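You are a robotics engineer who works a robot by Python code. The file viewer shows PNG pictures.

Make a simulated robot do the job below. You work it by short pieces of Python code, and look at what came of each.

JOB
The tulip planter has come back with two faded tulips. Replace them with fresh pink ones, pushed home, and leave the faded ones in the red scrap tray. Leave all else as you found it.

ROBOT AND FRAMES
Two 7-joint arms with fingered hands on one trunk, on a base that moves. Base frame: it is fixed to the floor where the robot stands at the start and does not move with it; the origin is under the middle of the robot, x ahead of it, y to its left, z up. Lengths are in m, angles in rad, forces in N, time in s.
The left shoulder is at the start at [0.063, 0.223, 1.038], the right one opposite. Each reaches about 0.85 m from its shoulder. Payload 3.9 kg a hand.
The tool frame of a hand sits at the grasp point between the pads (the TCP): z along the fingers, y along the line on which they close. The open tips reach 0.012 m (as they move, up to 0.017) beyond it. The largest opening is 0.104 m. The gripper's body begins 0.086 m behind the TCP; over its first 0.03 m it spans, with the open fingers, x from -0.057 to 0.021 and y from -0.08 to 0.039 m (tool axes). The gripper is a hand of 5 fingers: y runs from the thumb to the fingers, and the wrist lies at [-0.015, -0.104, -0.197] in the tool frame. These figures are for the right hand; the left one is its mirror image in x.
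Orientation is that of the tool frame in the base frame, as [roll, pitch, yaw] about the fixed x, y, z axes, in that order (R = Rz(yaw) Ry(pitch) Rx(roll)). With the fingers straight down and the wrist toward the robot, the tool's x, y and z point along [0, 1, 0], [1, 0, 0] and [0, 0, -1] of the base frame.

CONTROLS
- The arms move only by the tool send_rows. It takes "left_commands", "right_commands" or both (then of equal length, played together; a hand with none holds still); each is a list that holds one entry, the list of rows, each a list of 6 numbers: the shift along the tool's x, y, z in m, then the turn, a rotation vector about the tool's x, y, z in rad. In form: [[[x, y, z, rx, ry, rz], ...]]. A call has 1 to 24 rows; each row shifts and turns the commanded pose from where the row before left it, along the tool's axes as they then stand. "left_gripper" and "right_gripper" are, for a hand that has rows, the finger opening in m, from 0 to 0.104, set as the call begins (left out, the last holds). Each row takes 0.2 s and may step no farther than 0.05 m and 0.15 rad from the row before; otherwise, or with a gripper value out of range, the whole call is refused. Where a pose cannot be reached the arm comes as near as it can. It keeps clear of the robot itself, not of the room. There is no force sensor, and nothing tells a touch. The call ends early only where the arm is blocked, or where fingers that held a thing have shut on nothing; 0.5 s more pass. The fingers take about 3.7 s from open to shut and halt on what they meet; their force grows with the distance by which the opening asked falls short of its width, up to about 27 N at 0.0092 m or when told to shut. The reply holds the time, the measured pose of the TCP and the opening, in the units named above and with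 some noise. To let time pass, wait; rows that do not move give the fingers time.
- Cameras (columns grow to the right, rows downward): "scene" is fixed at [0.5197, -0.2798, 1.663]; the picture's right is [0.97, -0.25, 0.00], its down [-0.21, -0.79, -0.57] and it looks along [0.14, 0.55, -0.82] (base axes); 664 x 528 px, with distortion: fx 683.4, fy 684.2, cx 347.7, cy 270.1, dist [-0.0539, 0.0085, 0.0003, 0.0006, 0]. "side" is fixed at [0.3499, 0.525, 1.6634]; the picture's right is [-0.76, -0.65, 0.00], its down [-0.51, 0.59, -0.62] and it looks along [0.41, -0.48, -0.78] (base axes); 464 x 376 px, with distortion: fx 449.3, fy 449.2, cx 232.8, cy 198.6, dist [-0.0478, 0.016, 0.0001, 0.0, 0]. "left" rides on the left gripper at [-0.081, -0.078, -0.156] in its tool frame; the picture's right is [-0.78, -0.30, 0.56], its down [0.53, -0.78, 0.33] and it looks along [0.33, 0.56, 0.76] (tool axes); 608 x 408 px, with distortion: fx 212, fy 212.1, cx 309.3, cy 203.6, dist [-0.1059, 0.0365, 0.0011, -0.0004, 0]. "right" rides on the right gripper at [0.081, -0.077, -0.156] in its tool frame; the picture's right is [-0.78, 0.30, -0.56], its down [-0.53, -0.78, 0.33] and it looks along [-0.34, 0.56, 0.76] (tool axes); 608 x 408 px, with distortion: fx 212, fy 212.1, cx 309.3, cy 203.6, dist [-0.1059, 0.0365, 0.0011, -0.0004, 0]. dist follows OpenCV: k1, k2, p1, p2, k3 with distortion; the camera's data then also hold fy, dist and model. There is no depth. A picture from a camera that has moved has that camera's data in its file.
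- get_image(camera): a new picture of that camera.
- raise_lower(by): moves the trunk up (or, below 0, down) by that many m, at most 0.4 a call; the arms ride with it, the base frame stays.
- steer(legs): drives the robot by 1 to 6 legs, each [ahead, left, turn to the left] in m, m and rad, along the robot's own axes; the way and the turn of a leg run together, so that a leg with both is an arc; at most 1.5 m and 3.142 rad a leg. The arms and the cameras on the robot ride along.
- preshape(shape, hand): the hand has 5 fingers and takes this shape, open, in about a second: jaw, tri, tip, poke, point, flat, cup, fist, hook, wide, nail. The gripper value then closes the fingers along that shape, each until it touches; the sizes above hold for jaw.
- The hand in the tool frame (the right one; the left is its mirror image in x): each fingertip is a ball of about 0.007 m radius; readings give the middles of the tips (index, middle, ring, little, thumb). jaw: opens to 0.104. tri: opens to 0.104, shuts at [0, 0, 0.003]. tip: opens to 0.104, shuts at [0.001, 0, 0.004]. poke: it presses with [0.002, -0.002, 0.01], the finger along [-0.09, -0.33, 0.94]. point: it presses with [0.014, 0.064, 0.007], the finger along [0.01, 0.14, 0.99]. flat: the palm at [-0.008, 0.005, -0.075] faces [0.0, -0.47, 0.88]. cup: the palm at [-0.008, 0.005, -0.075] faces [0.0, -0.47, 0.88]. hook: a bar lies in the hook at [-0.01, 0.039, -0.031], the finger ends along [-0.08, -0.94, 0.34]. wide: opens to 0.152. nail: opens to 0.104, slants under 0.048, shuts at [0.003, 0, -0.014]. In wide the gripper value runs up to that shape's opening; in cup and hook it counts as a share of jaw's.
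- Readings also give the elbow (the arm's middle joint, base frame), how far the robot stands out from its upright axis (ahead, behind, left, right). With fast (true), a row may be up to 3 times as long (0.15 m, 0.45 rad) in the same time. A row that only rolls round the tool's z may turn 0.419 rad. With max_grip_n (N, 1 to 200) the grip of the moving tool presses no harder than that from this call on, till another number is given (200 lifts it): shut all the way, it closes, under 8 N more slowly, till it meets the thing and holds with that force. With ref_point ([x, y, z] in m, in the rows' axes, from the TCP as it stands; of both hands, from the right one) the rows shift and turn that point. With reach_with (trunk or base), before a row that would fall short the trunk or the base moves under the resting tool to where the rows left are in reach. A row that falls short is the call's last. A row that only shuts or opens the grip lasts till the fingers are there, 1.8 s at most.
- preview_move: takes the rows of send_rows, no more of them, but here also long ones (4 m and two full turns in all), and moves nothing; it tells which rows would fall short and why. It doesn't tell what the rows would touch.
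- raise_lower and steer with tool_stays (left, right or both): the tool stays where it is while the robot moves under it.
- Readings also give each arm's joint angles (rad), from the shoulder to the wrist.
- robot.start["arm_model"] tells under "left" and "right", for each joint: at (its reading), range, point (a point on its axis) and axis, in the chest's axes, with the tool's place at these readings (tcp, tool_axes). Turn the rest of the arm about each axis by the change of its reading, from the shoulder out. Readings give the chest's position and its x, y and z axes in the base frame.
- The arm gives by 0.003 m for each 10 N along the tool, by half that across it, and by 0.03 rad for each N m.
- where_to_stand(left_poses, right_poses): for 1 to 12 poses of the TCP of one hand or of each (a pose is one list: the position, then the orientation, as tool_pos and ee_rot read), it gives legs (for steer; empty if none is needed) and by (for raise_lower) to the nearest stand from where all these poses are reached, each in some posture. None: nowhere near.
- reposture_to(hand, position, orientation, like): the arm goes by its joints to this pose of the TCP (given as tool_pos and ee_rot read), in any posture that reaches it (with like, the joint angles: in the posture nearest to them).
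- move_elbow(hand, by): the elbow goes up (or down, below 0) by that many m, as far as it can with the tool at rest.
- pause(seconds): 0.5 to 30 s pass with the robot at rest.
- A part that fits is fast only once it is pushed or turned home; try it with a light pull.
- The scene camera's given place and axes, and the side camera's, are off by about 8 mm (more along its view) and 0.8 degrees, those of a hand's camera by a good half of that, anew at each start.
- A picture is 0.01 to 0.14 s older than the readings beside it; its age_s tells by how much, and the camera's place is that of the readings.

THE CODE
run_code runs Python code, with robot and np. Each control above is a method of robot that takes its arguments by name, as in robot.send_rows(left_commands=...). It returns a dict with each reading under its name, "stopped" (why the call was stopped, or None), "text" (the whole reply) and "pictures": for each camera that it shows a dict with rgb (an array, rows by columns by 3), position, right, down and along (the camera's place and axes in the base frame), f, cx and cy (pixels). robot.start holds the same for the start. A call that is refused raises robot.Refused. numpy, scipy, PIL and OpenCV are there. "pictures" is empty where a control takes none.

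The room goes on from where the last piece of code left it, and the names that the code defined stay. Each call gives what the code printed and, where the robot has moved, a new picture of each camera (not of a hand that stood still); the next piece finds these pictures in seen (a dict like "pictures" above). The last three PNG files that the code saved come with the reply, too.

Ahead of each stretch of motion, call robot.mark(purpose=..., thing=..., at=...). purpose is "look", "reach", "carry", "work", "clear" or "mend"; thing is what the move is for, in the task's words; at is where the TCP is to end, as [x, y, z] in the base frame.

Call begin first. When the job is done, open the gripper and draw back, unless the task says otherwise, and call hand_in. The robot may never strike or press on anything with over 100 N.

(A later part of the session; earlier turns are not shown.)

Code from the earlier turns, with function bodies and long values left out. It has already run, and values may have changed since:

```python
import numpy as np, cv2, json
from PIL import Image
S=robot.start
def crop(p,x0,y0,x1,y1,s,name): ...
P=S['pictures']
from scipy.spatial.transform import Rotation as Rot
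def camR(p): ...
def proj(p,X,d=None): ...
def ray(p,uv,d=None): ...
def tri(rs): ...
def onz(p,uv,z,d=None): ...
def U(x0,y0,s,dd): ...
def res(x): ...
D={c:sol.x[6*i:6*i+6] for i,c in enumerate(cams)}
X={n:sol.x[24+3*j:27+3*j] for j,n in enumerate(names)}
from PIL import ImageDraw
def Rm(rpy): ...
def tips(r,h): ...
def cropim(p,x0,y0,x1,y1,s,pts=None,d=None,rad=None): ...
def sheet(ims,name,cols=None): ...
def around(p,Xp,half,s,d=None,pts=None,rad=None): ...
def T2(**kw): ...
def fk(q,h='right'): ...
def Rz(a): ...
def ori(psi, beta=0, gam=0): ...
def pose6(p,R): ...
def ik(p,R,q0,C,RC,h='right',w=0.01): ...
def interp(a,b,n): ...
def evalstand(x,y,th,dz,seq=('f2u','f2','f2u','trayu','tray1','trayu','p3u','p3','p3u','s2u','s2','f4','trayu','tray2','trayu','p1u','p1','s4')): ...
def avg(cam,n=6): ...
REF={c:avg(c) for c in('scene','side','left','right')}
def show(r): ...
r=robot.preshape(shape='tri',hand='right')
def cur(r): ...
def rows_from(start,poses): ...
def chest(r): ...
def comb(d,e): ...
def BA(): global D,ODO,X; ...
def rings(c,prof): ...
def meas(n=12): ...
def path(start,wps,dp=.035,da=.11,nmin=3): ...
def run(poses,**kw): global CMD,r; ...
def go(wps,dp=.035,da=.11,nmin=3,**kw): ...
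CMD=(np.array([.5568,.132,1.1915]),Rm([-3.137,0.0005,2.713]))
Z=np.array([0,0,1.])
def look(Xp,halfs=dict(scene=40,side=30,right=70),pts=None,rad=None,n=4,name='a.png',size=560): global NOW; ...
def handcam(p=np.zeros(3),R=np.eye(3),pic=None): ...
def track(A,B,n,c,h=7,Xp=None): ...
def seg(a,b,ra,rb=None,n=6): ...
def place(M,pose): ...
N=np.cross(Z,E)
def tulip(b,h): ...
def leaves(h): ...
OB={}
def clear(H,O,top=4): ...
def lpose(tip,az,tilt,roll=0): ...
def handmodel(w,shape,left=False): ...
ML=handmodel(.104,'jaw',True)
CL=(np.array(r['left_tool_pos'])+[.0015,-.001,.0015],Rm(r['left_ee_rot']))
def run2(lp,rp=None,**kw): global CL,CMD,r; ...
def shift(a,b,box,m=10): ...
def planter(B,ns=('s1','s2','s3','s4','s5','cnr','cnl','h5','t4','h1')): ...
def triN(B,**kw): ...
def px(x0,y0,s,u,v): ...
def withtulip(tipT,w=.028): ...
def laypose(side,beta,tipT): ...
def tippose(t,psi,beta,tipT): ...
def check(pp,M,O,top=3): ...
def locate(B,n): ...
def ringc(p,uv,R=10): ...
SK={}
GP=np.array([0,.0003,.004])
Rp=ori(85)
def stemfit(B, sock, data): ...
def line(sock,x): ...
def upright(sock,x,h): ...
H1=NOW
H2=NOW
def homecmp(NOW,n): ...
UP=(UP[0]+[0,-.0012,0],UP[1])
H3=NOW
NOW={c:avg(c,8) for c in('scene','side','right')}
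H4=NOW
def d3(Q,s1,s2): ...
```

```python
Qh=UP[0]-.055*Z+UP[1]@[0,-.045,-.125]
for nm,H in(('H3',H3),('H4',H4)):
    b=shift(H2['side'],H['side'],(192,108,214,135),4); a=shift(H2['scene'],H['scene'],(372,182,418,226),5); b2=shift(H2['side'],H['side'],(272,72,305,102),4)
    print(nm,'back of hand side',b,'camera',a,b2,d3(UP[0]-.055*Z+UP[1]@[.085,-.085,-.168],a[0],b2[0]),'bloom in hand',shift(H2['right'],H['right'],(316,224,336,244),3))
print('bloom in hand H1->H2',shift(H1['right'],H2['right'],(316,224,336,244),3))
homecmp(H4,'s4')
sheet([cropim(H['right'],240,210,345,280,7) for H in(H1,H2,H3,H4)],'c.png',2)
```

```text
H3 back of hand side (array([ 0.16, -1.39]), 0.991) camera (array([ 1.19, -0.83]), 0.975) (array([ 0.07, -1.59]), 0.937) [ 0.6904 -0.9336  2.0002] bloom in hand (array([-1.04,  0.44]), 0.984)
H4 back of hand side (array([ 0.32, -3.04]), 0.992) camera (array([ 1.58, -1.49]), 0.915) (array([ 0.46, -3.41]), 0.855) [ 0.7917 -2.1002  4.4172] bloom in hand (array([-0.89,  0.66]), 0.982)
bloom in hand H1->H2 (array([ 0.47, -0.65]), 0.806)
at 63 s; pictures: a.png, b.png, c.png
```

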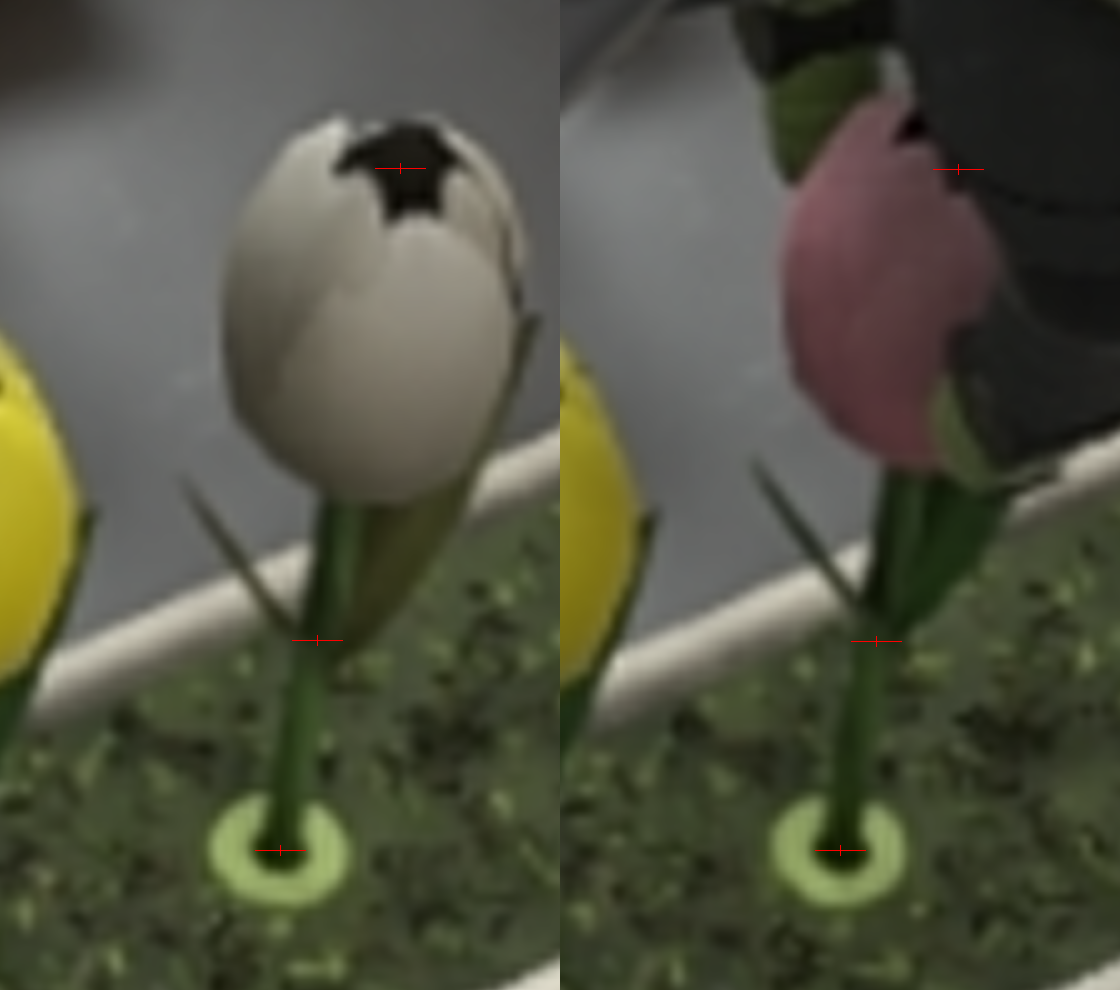

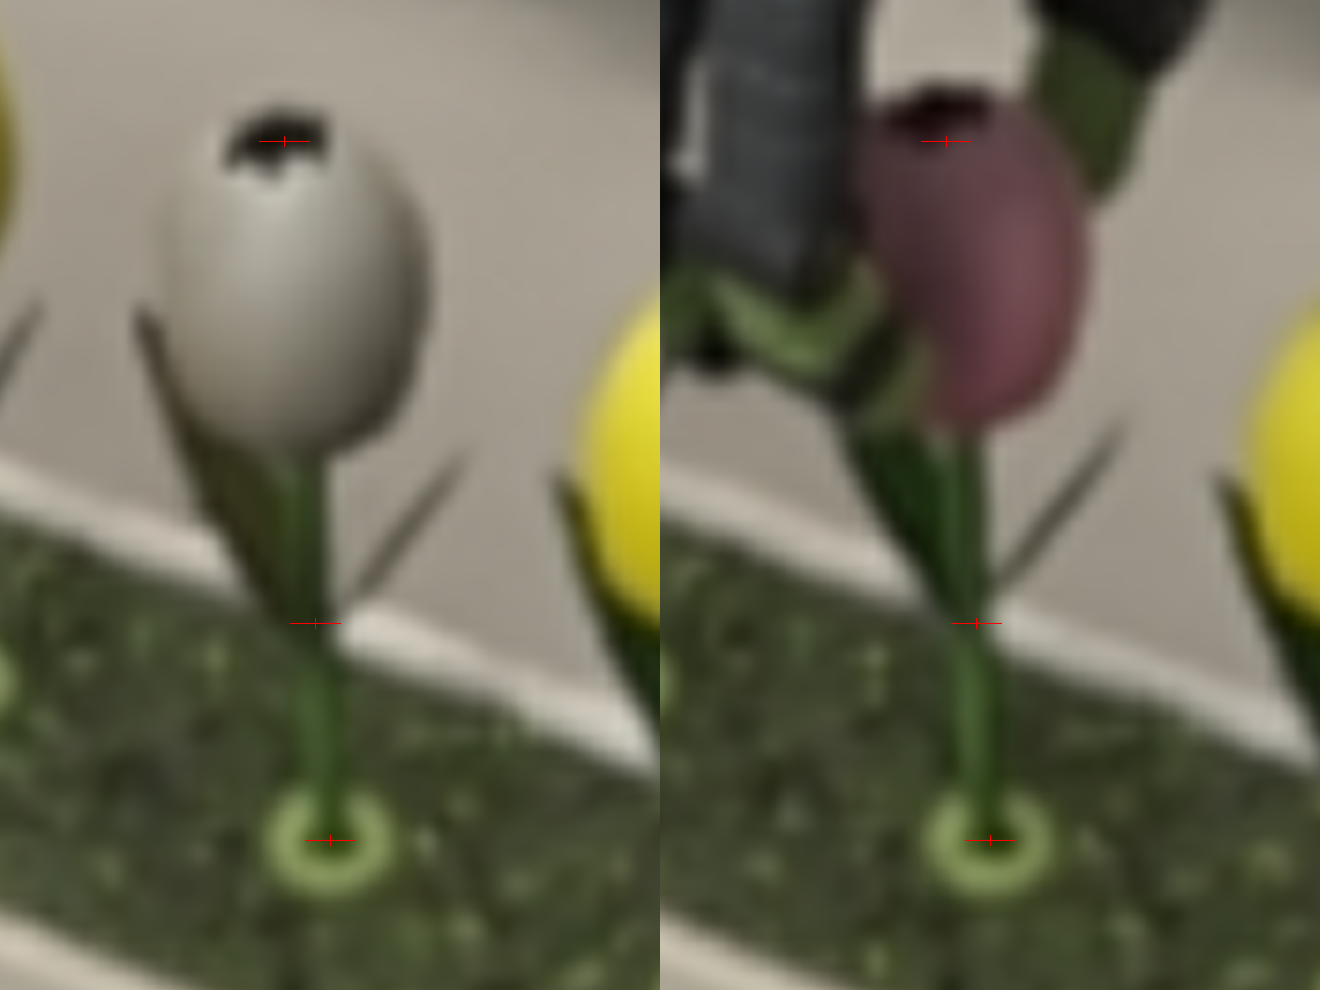

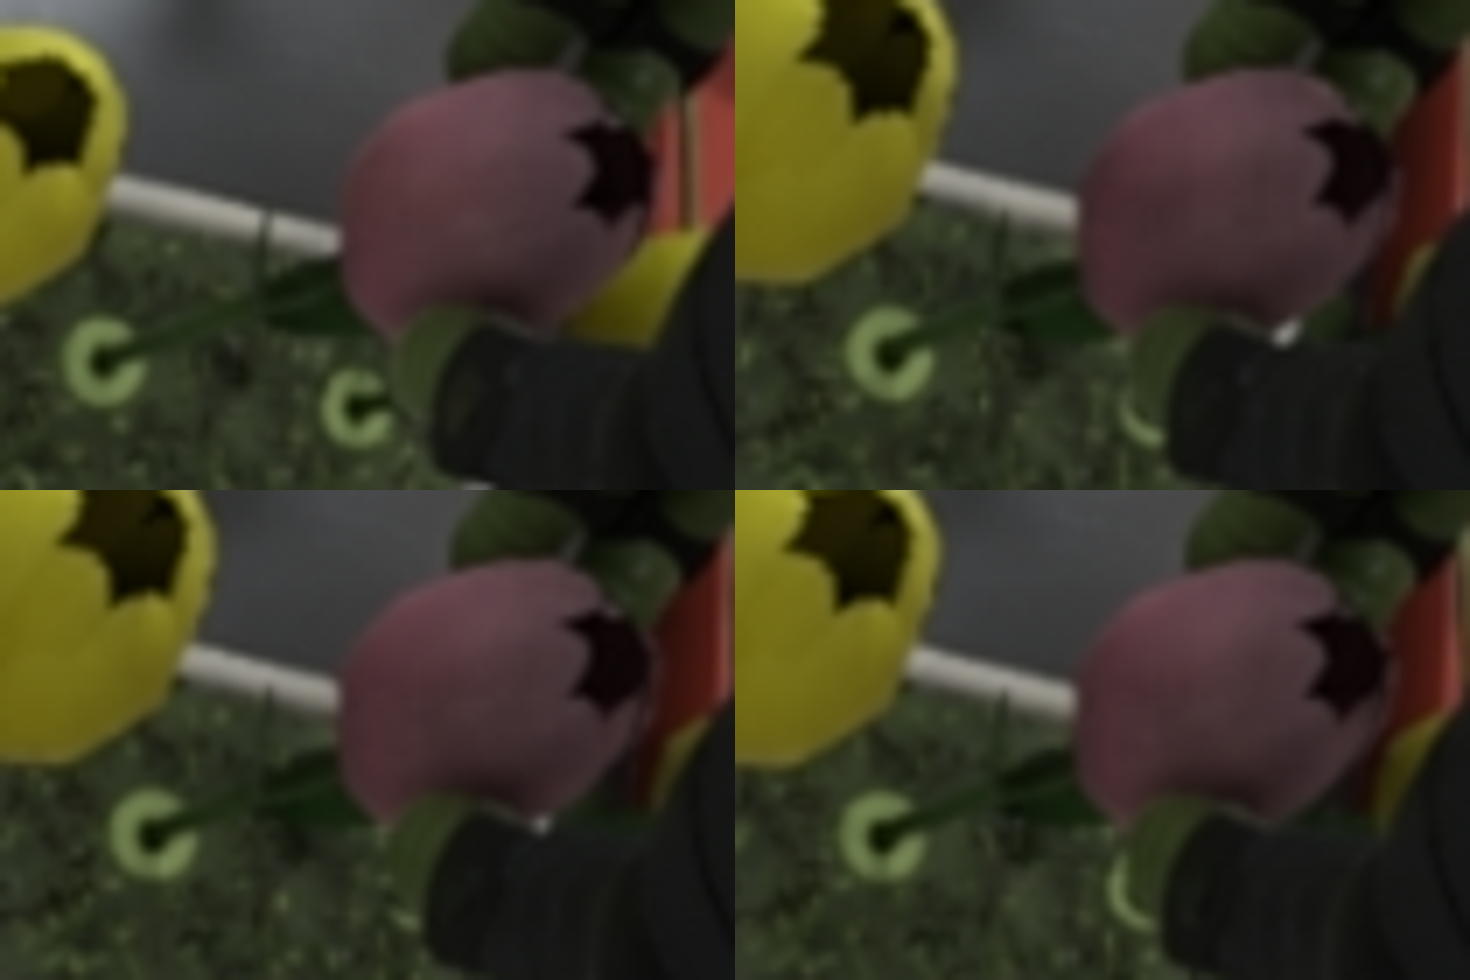

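```python
robot.mark(purpose='work',thing='first fresh pink tulip, lifted clear and pushed home again',at=(UP[0]-.056*Z).tolist())
UP2=(UP[0]+[.0003,-.0005,0],UP[1])
UP1=(UP[0]+[.0002,.0003,0],UP[1])
run([(UP[0]-.043*Z,UP[1])]+[(UP1[0]-d*Z,UP[1]) for d in(.031,.021,.018,.021,.030)]+[(UP2[0]-d*Z,UP[1]) for d in(.040,.048,.053,.057,.060,.063,.064,.064)],right_gripper=0.0,max_grip_n=22)
UP=UP2
NOW={c:avg(c,8) for c in('scene','side','right')}; H5=NOW
planter(NOW,('s1','s3','s5','h1','cfr'))
def leaf4(H):
    a,b=shift(H2['scene'],H['scene'],(417,248,428,258),3),shift(H2['side'],H['side'],(214,181,224,192),3); print('leaf',a,b,d3(SK['s4']+.065*Z,a[0],b[0]))
    a,b=shift(H2['scene'],H['scene'],(420,285,437,298),3),shift(H2['side'],H['side'],(207,206,220,217),3); print('ring',a,b,d3(SK['s4'],a[0],b[0]))
    print('bloom in hand',shift(H2['right'],H['right'],(316,224,336,244),6))
leaf4(NOW); homecmp(NOW,'s4')
```

```text
rows 14 t 65.5 stopped None {"right joints allow a turn about the tool's z of": [5.934, -0.175]} err [-0.0011 -0.0003  0.009 ] rot [ 0.0107  0.002  -0.0017] w 0.0229 q [1.667, 1.004, -1.454, 1.871, -1.805, 1.131, -2.611] elb [0.8554, -0.2524, 1.2142]
t: 65.5
left_tool_pos: [0.332, 0.2452, 1.1116]
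left_ee_rot: [2.933, -0.033, 1.573]
left_grip_width: 0.1022
left_shape: jaw
left_fingertips: [[-0.0058, 0.059, 0.0029], [0.0104, 0.0589, 0.004], [0.0282, 0.0601, 0.0003], [0.043, 0.0572, -0.0188], [0.0005, -0.0601, 0.0022]]
left_joint angles: [1.075, 0.967, -0.586, 1.901, 1.719, -1.353, -0.353]
left_elbow: [-0.0365, 0.1407, 1.1149]
right_tool_pos: [0.7342, 0.1369, 1.0706]
right_ee_rot: [3.113, -0.003, 3.105]
right_grip_width: 0.0229
right_shape: tri
right_fingertips: [[0.008, 0.0203, 0.0035], [-0.0085, 0.0182, 0.004], [-0.0249, -0.0042, -0.0655], [-0.0374, -0.0055, -0.0696], [-0.0005, -0.0201, 0.0035]]
right_joint angles: [1.667, 1.004, -1.454, 1.871, -1.805, 1.131, -2.611]
right_elbow: [0.8554, -0.2524, 1.2142]
right joints allow a turn about the tool's z of: [5.934, -0.175]
trunk travel left (down, up): [-0.314, 0.077]
robot x, y, heading: [0.3268, -0.2374, 1.145]
stands out: [0.569, 0.36, 0.567, 0.558]
chest position: [0.3166, -0.2596, 1.1987]
chest axes: [[0.4158, 0.9092, -0.0232], [-0.9094, 0.4159, -0.0006], [0.0091, 0.0213, 0.9997]]
Traceback (most recent call last):
  File "code44", line 5, in <module>
    run([(UP[0]-.043*Z,UP[1])]+[(UP1[0]-d*Z,UP[1]) for d in(.031,.021,.018,.021,.030)]+[(UP2[0]-d*Z,UP[1]) for d in(.040,.048,.053,.057,.060,.063,.064,.064)],right_gripper=0.0,max_grip_n=22)
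    ~~~^^^^^^^^^^^^^^^^^^^^^^^^^^^^^^^^^^^^^^^^^^^^^^^^^^^^^^^^^^^^^^^^^^^^^^^^^^^^^^^^^^^^^^^^^^^^^^^^^^^^^^^^^^^^^^^^^^^^^^^^^^^^^^^^^^^^^^^^^^^^^^^^^^^^^^^^^^^^^^^^^^^^^^^^^^^^^^^^^^^^^^^
  File "code13", line 24, in run
    if r['stopped'] or np.linalg.norm(e)>.008: print(r['text']); raise RuntimeError('move fell short')
                                                                 ^^^^^^^^^^^^^^^^^^^^^^^^^^^^^^^^^^^^^
RuntimeError: move fell short
at 66 s; pictures: scene, right, side
```

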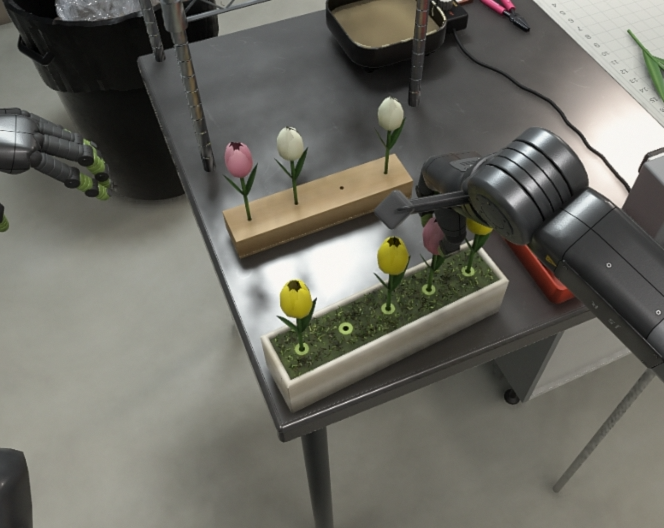

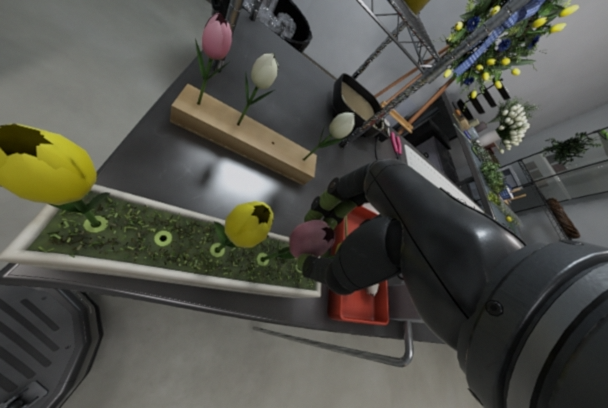

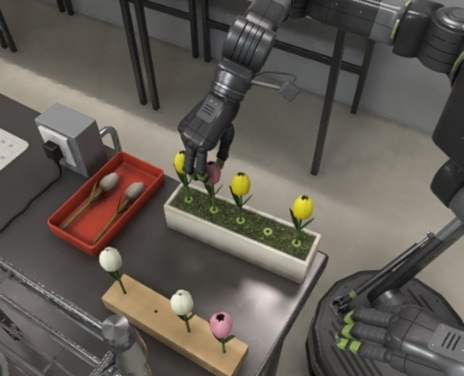

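```python
UP=UP2
NOW={c:avg(c,8) for c in('scene','side','right')}; H5=NOW
planter(NOW,('s1','s3','s5','h1','cfr'))
def leaf4(H):
    a,b=shift(H2['scene'],H['scene'],(417,248,428,258),3),shift(H2['side'],H['side'],(214,181,224,192),3); print('leaf',a,b,d3(SK['s4']+.065*Z,a[0],b[0]))
    a,b=shift(H2['scene'],H['scene'],(420,285,437,298),3),shift(H2['side'],H['side'],(207,206,220,217),3); print('ring',a,b,d3(SK['s4'],a[0],b[0]))
    print('bloom in hand',shift(H2['right'],H['right'],(316,224,336,244),6))
leaf4(NOW); homecmp(NOW,'s4')
```

```text
s1 [-1.3 -2.3 -0.2] 0.02 0.987 0.967
   s3 [-1.5 -1.6  0. ] 0.04 0.987 0.964
   s5 [-1.7 -0.5 -0. ] 0.07 0.976 0.951
   h1 [-1.3 -2.4 -0.1] 0.02 0.985 0.993
   cfr [-1.7 -0.3 -0.1] 0.19 0.999 0.945
leaf (array([0.4 , 1.52]), 0.966) (array([ 0.76, -0.49]), 0.98) [-0.1234 -1.9723 -0.2869]
ring (array([0.1 , 0.03]), 0.99) (array([ 0.09, -0.03]), 0.981) [-0.0066 -0.1442  0.0513]
bloom in hand (array([0.55, 0.29]), 0.993)
at 66 s; pictures: a.png, b.png
```

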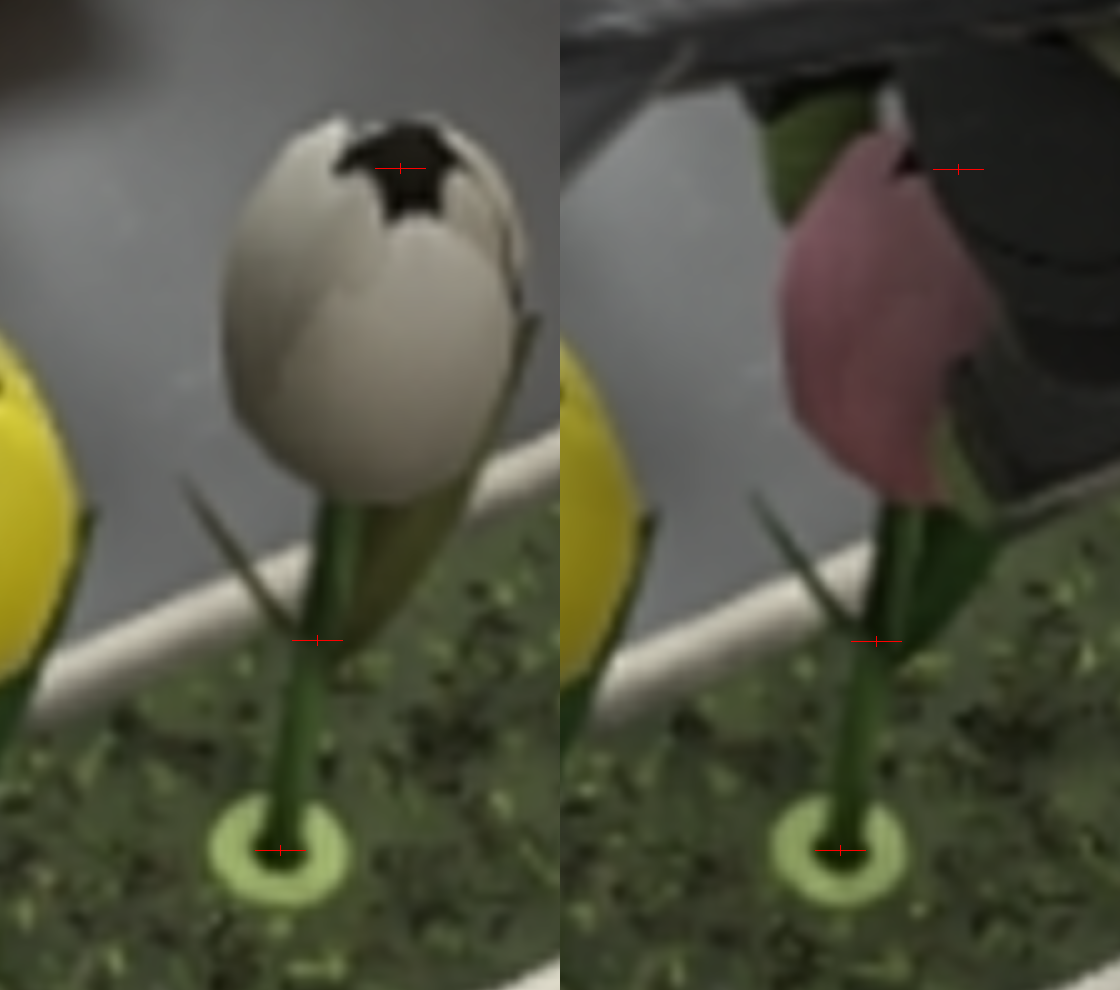

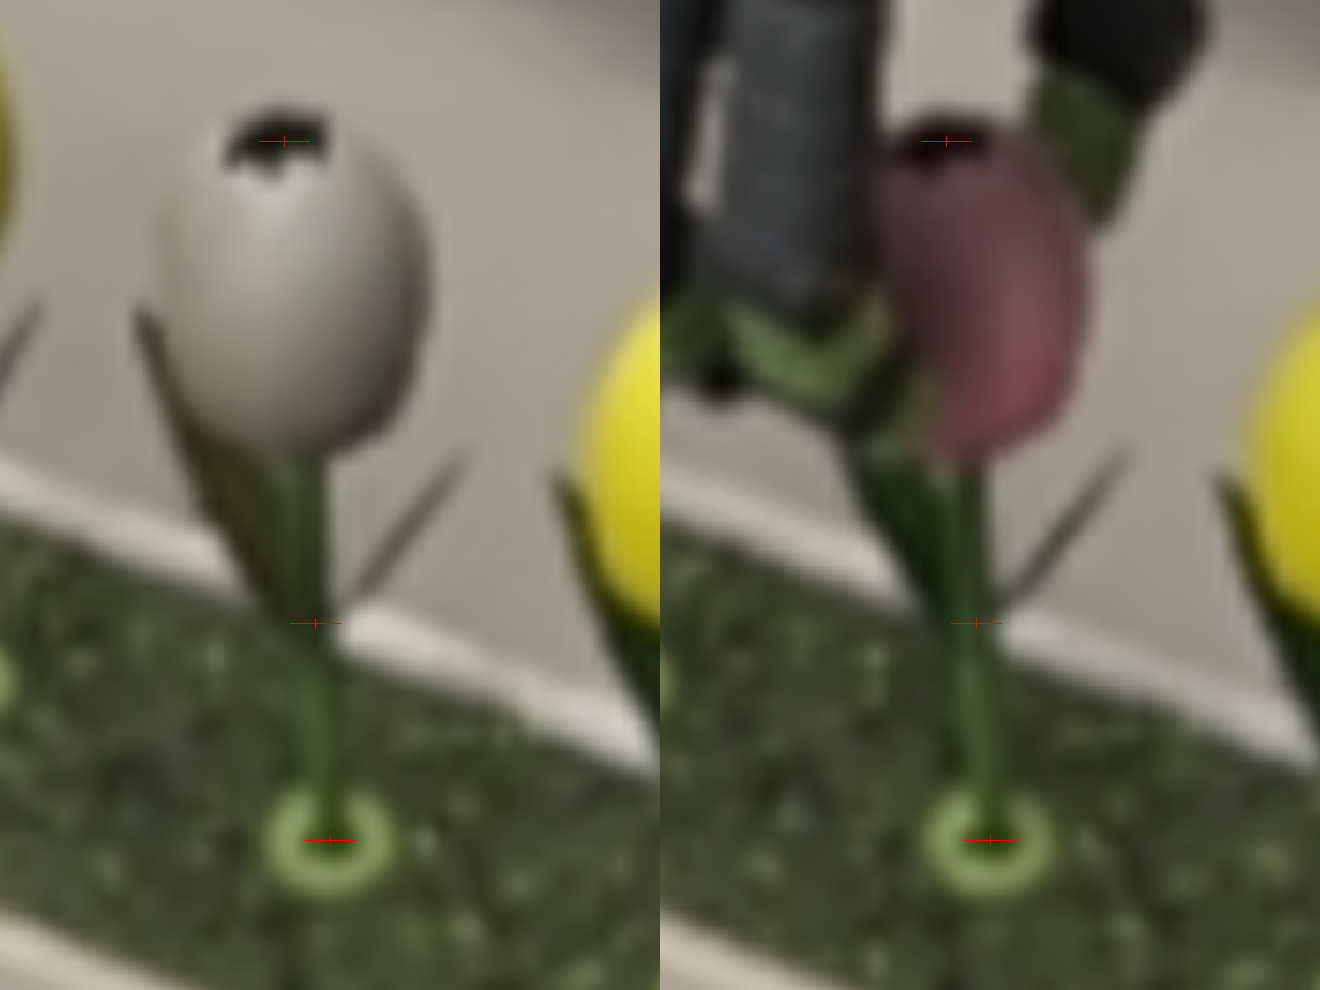

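```python
def run(poses,tol=.012,**kw):
    global CMD,r
    for i in range(0,len(poses),24):
        ch=poses[i:i+24]
        r=robot.send_rows(right_commands=[rows_from(CMD,ch)],**kw); CMD=(np.array(ch[-1][0]),ch[-1][1])
        e=np.array(r['right_tool_pos'])-CMD[0]
        extra={k:v for k,v in r.items() if k not in S and 'allow' not in k}
        print('rows',len(ch),'t',r['t'],'stopped',r['stopped'],extra,'err',e,'rot',Rot.from_matrix(Rm(r['right_ee_rot'])@CMD[1].T).as_rotvec(),'w',r['right_grip_width'],'q',r['right_joint angles'])
        if r['stopped'] or np.linalg.norm(e)>tol: print(r['text']); raise RuntimeError('move fell short')
    return r
pv=robot.preview_move(right_commands=[[[0,0,0,0,0,0]]]); k=[k for k in pv if 'last pose' in k][0]
dz=(np.array(pv[k])-(CMD[0]+np.array(r['right_fingertips'])@CMD[1].T)).mean(0); print('aim minus my record',dz)
```

```text
aim minus my record [-0.001  -0.0014 -0.0001]
at 66 s; pictures: scene, side
```

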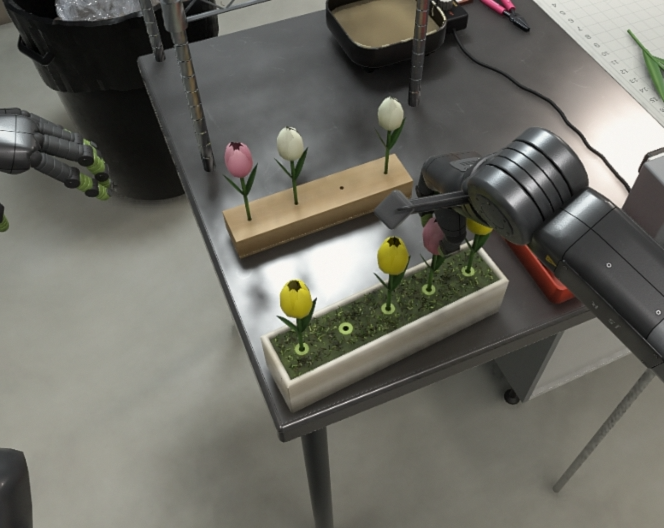

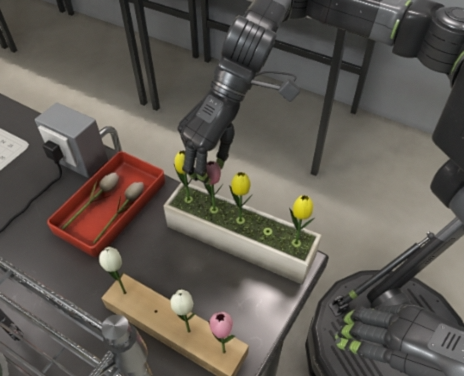

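```python
robot.mark(purpose='work',thing='first fresh pink tulip, light pull',at=(UP[0]-.050*Z).tolist())
run([(UP[0]-d*Z,UP[1]) for d in(.059,.0555)])
H6={c:avg(c,6) for c in('scene','side','right')}; leaf4(H6)
run([(UP[0]-d*Z,UP[1]) for d in(.0553,.0549,.0545)],right_gripper=0.0,max_grip_n=1); print(r['right_fingertips'])
H7={c:avg(c,6) for c in('scene','side','right')}; leaf4(H7)
planter(H7,('s1','s3','s5','h1'))
```

```text
rows 2 t 66.1 stopped None {} err [-0.0011 -0.0017  0.0001] rot [0.0047 0.0022 0.0003] w 0.0223 q [1.672, 1.002, -1.452, 1.869, -1.798, 1.143, -2.613]
leaf (array([0.05, 0.8 ]), 0.983) (array([ 0.75, -0.56]), 0.983) [-0.5246 -1.5266  0.6488]
ring (array([0.14, 0.04]), 0.991) (array([ 0.1 , -0.04]), 0.978) [ 0.0179 -0.1771  0.0487]
bloom in hand (array([-0.03,  0.6 ]), 0.99)
rows 3 t 67.2 stopped None {} err [-0.0007 -0.0021 -0.0005] rot [ 0.0006 -0.0006  0.0003] w 0.0252 q [1.674, 1.002, -1.452, 1.871, -1.796, 1.147, -2.611]
[[0.0082, 0.0203, 0.0038], [-0.0072, 0.0182, 0.0042], [-0.0252, -0.0051, -0.0619], [-0.0353, -0.0067, -0.0681], [-0.0004, -0.0206, 0.0025]]
leaf (array([0.49, 1.76]), 0.965) (array([ 0.95, -0.63]), 0.983) [-0.1903 -2.3983 -0.19  ]
ring (array([0.18, 0.08]), 0.989) (array([ 0.09, -0.05]), 0.979) [ 0.0703 -0.211  -0.0038]
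bloom in hand (array([-1.09,  0.34]), 0.987)
   s1 [-1.3 -2.5 -0.2] 0.01 0.987 0.965
   s3 [-1.5 -1.7  0.1] 0.03 0.985 0.954
   s5 [-1.7 -0.5 -0. ] 0.01 0.975 0.956
   h1 [-1.3 -2.7 -0.1] 0.05 0.984 0.992
at 67 s; pictures: scene, side
```

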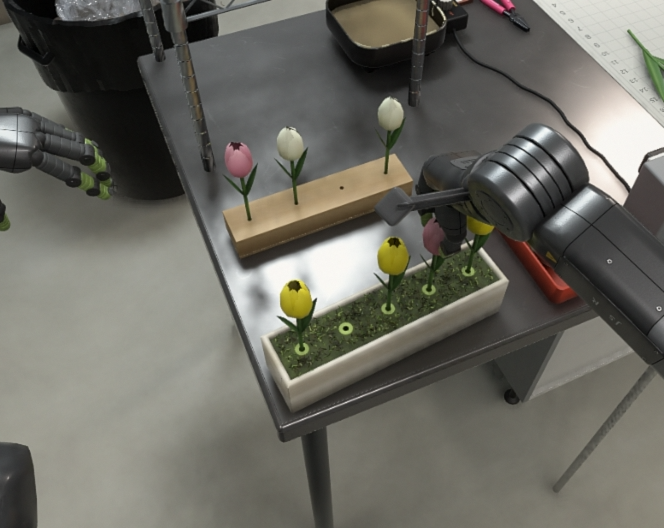

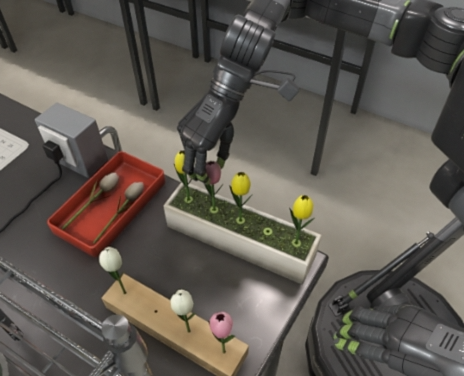

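```python
run([(UP[0]+[0,.0004,0]-d*Z,UP[1]) for d in(.0535,.052,.0505)]); print(r['right_fingertips'])
H8={c:avg(c,8) for c in('scene','side','right')}; leaf4(H8)
planter(H8,('s1','s3','s5','h1','cfr'))
homecmp(H8,'s4')
```

```text
rows 3 t 68.2 stopped None {} err [ 0.0012 -0.0008 -0.0018] rot [-0.0004  0.0004  0.0003] w 0.0254 q [1.677, 1.0, -1.449, 1.864, -1.789, 1.154, -2.618]
[[0.0082, 0.0203, 0.0038], [-0.0072, 0.0182, 0.0042], [-0.0254, -0.0075, -0.0573], [-0.0359, -0.0085, -0.0641], [-0.0006, -0.0224, 0.003]]
leaf (array([0.45, 1.72]), 0.967) (array([ 0.89, -0.57]), 0.979) [-0.1713 -2.2683 -0.2764]
ring (array([0.17, 0.07]), 0.99) (array([ 0.07, -0.03]), 0.977) [ 0.0804 -0.1688 -0.0414]
bloom in hand (array([-3.96,  1.23]), 0.976)
   s1 [-1.3 -2.4 -0.2] 0.02 0.987 0.966
   s3 [-1.5 -1.6  0. ] 0.05 0.987 0.96
   s5 [-1.7 -0.5 -0.1] 0.1 0.974 0.95
   h1 [-1.3 -2.5 -0.1] 0.04 0.986 0.993
   cfr [-1.7 -0.4 -0.1] 0.23 0.999 0.952
at 68 s; pictures: scene, side, a.png, b.png
```

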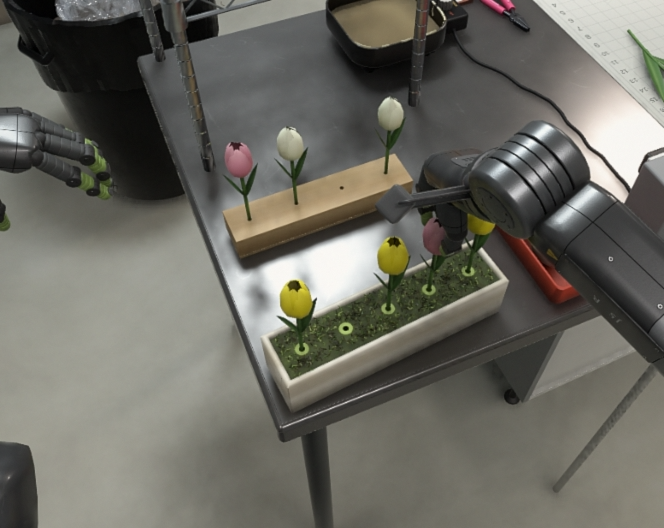

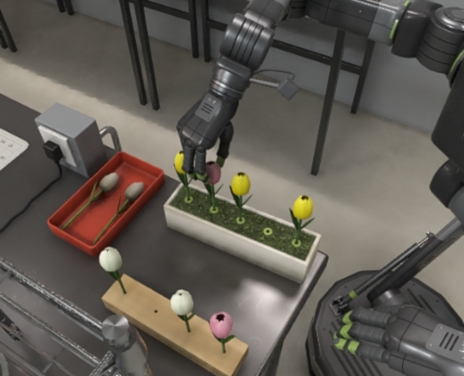

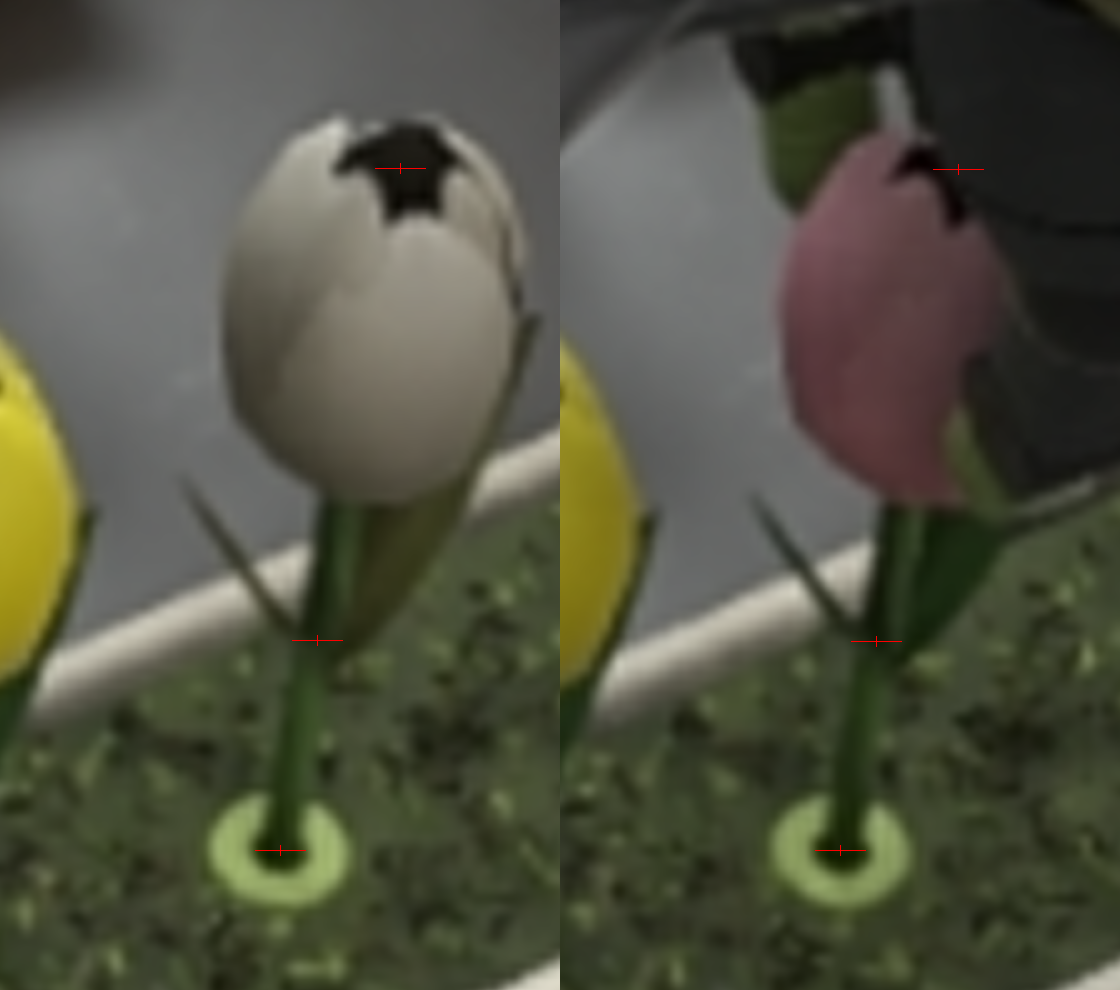

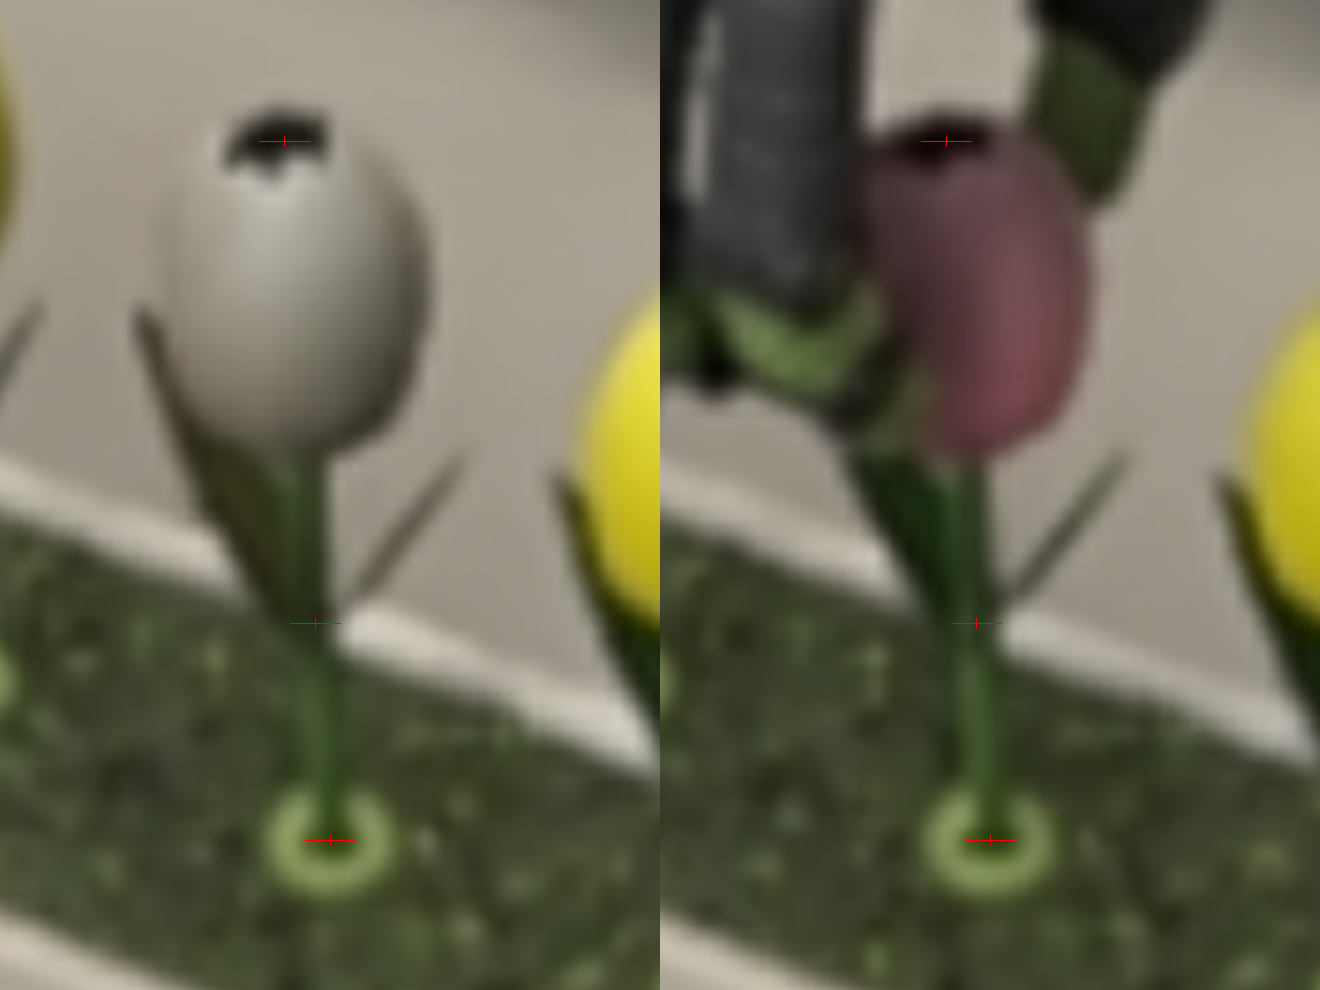

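```python
robot.mark(purpose='clear',thing='first fresh pink tulip',at=(CMD[0]+.05*Z).tolist())
run([(CMD[0]+.002*Z,CMD[1]),(CMD[0]+.005*Z,CMD[1]),(CMD[0]+.010*Z,CMD[1])],right_gripper=.054)
H9={c:avg(c,6) for c in('scene','side','right')}; leaf4(H9)
OB['tul4']=tulip(SK['s4'],SK['s4']+.1085*Z); OB['leaf4']=leaves(SK['s4']+.1085*Z)
HL={'L'+k:v for k,v in place(ML,CL).items()}
pk1=locate(H9,'g1'); print(pk1)
OFF=np.array([-.0005,-.0003,0])
gp1=np.array([pk1[0],pk1[1]-.0018,1.040])-Rp@GP-OFF
W=[(CMD[0]+.04*Z+.012*N,ori(87)),(np.array([.65,.24,1.13]),ori(86)),(gp1+.058*Z,Rp),(gp1,Rp)]
pp=path(CMD,W,dp=.036); worst=check(pp,handmodel(.054,'tri'),{**OB,**HL},2)
assert worst>.004 and r['right_grip_width']>.045
robot.mark(purpose='reach',thing='second fresh pink tulip',at=gp1.tolist())
run(pp)
look(pk1,dict(side=35,right=60,scene=45),pts=np.r_[tips(r,'right')[[0,1,4]],[pk1,X['r1']]])
cropim(handcam(pic=NOW['right']),250,195,360,310,8,np.array([GP+Rp.T@(z*Z) for z in(.026,.002,-.1157)]+r['right_fingertips']),D['right']).save('b.png')
```

```text
rows 3 t 69.2 stopped None {} err [-0.0016 -0.001  -0.0008] rot [0.0017 0.0013 0.0003] w 0.0479 q [1.695, 0.993, -1.436, 1.855, -1.772, 1.175, -2.625]
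leaf (array([0.38, 1.56]), 0.97) (array([ 0.8 , -0.51]), 0.98) [-0.1698 -2.0385 -0.2568]
ring (array([0.14, 0.11]), 0.99) (array([ 0.08, -0.02]), 0.979) [ 0.0537 -0.185  -0.0819]
bloom in hand (array([ 1.48, -6.43]), 0.484)
[0.5396 0.3335 1.0416]
[0.735 0.139 1.097] [ 1.71  0.96 -1.43  1.82 -1.76  1.2  -2.63] 0.0 [(0.0136, 'thumb', 'tul4'), (0.0169, 'index', 'tul4')]
[0.734 0.146 1.121] [ 1.76  0.92 -1.42  1.77 -1.72  1.26 -2.64] 0.0 [(0.0232, 'thumb', 'tul4'), (0.0345, 'index', 'tul4')]
[0.717 0.172 1.128] [ 1.77  0.83 -1.42  1.7  -1.74  1.27 -2.6 ] 0.0 [(0.025, 'thumb', 'tul4'), (0.035, 'thumb', 'tul3')]
[0.695 0.196 1.129] [ 1.78  0.73 -1.43  1.64 -1.76  1.27 -2.56] 0.0 [(0.0364, 'thumb', 'tul3'), (0.0435, 'thumb', 'tul4')]
[0.671 0.22  1.13 ] [ 1.78  0.64 -1.44  1.58 -1.78  1.27 -2.52] 0.0 [(0.0534, 'thumb', 'tul3'), (0.0707, 'thumb', 'tul4')]
[0.647 0.243 1.13 ] [ 1.79  0.54 -1.45  1.5  -1.8   1.27 -2.5 ] 0.0 [(0.0787, 'thumb', 'tul3'), (0.083, 'index', 'rack2')]
[0.622 0.265 1.128] [ 1.79  0.45 -1.46  1.43 -1.82  1.27 -2.47] 0.0 [(0.0624, 'index', 'rack2'), (0.0669, 'middle', 'rack2')]
[0.597 0.286 1.125] [ 1.78  0.35 -1.47  1.34 -1.83  1.26 -2.45] 0.0 [(0.0497, 'middle', 'rack2'), (0.051, 'index', 'rack2')]
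[0.571 0.307 1.12 ] [ 1.78  0.25 -1.48  1.25 -1.85  1.25 -2.44] 0.0 [(0.0446, 'middle', 'rack2'), (0.0458, 'index', 'rack1')]
[0.546 0.327 1.11 ] [ 1.77  0.15 -1.5   1.15 -1.86  1.23 -2.43] 0.0 [(0.0374, 'index', 'rack1'), (0.0398, 'middle', 'rack1')]
[0.54  0.332 1.081] [ 1.72  0.14 -1.52  1.15 -1.9   1.19 -2.4 ] 0.0 [(0.0193, 'index', 'rack1'), (0.02, 'middle', 'rack1')]
[0.54  0.332 1.056] [ 1.69  0.15 -1.54  1.17 -1.93  1.15 -2.38] 0.0 [(0.0099, 'index', 'rack1'), (0.0106, 'thumb', 'rack1')]
[0.54  0.332 1.044] [ 1.67  0.15 -1.55  1.18 -1.95  1.14 -2.37] 0.0 [(0.0096, 'index', 'rack1'), (0.0102, 'thumb', 'rack1')]
rows 13 t 72.5 stopped None {} err [-0.0008 -0.0005  0.0003] rot [-0.0014  0.0021  0.0007] w 0.0531 q [1.674, 0.171, -1.559, 1.213, -1.948, 1.138, -2.351]
crop origin 186 290 8
crop origin 251 177 4
crop origin 193 114 6
at 73 s; pictures: scene, right, side, a.png, b.png
```

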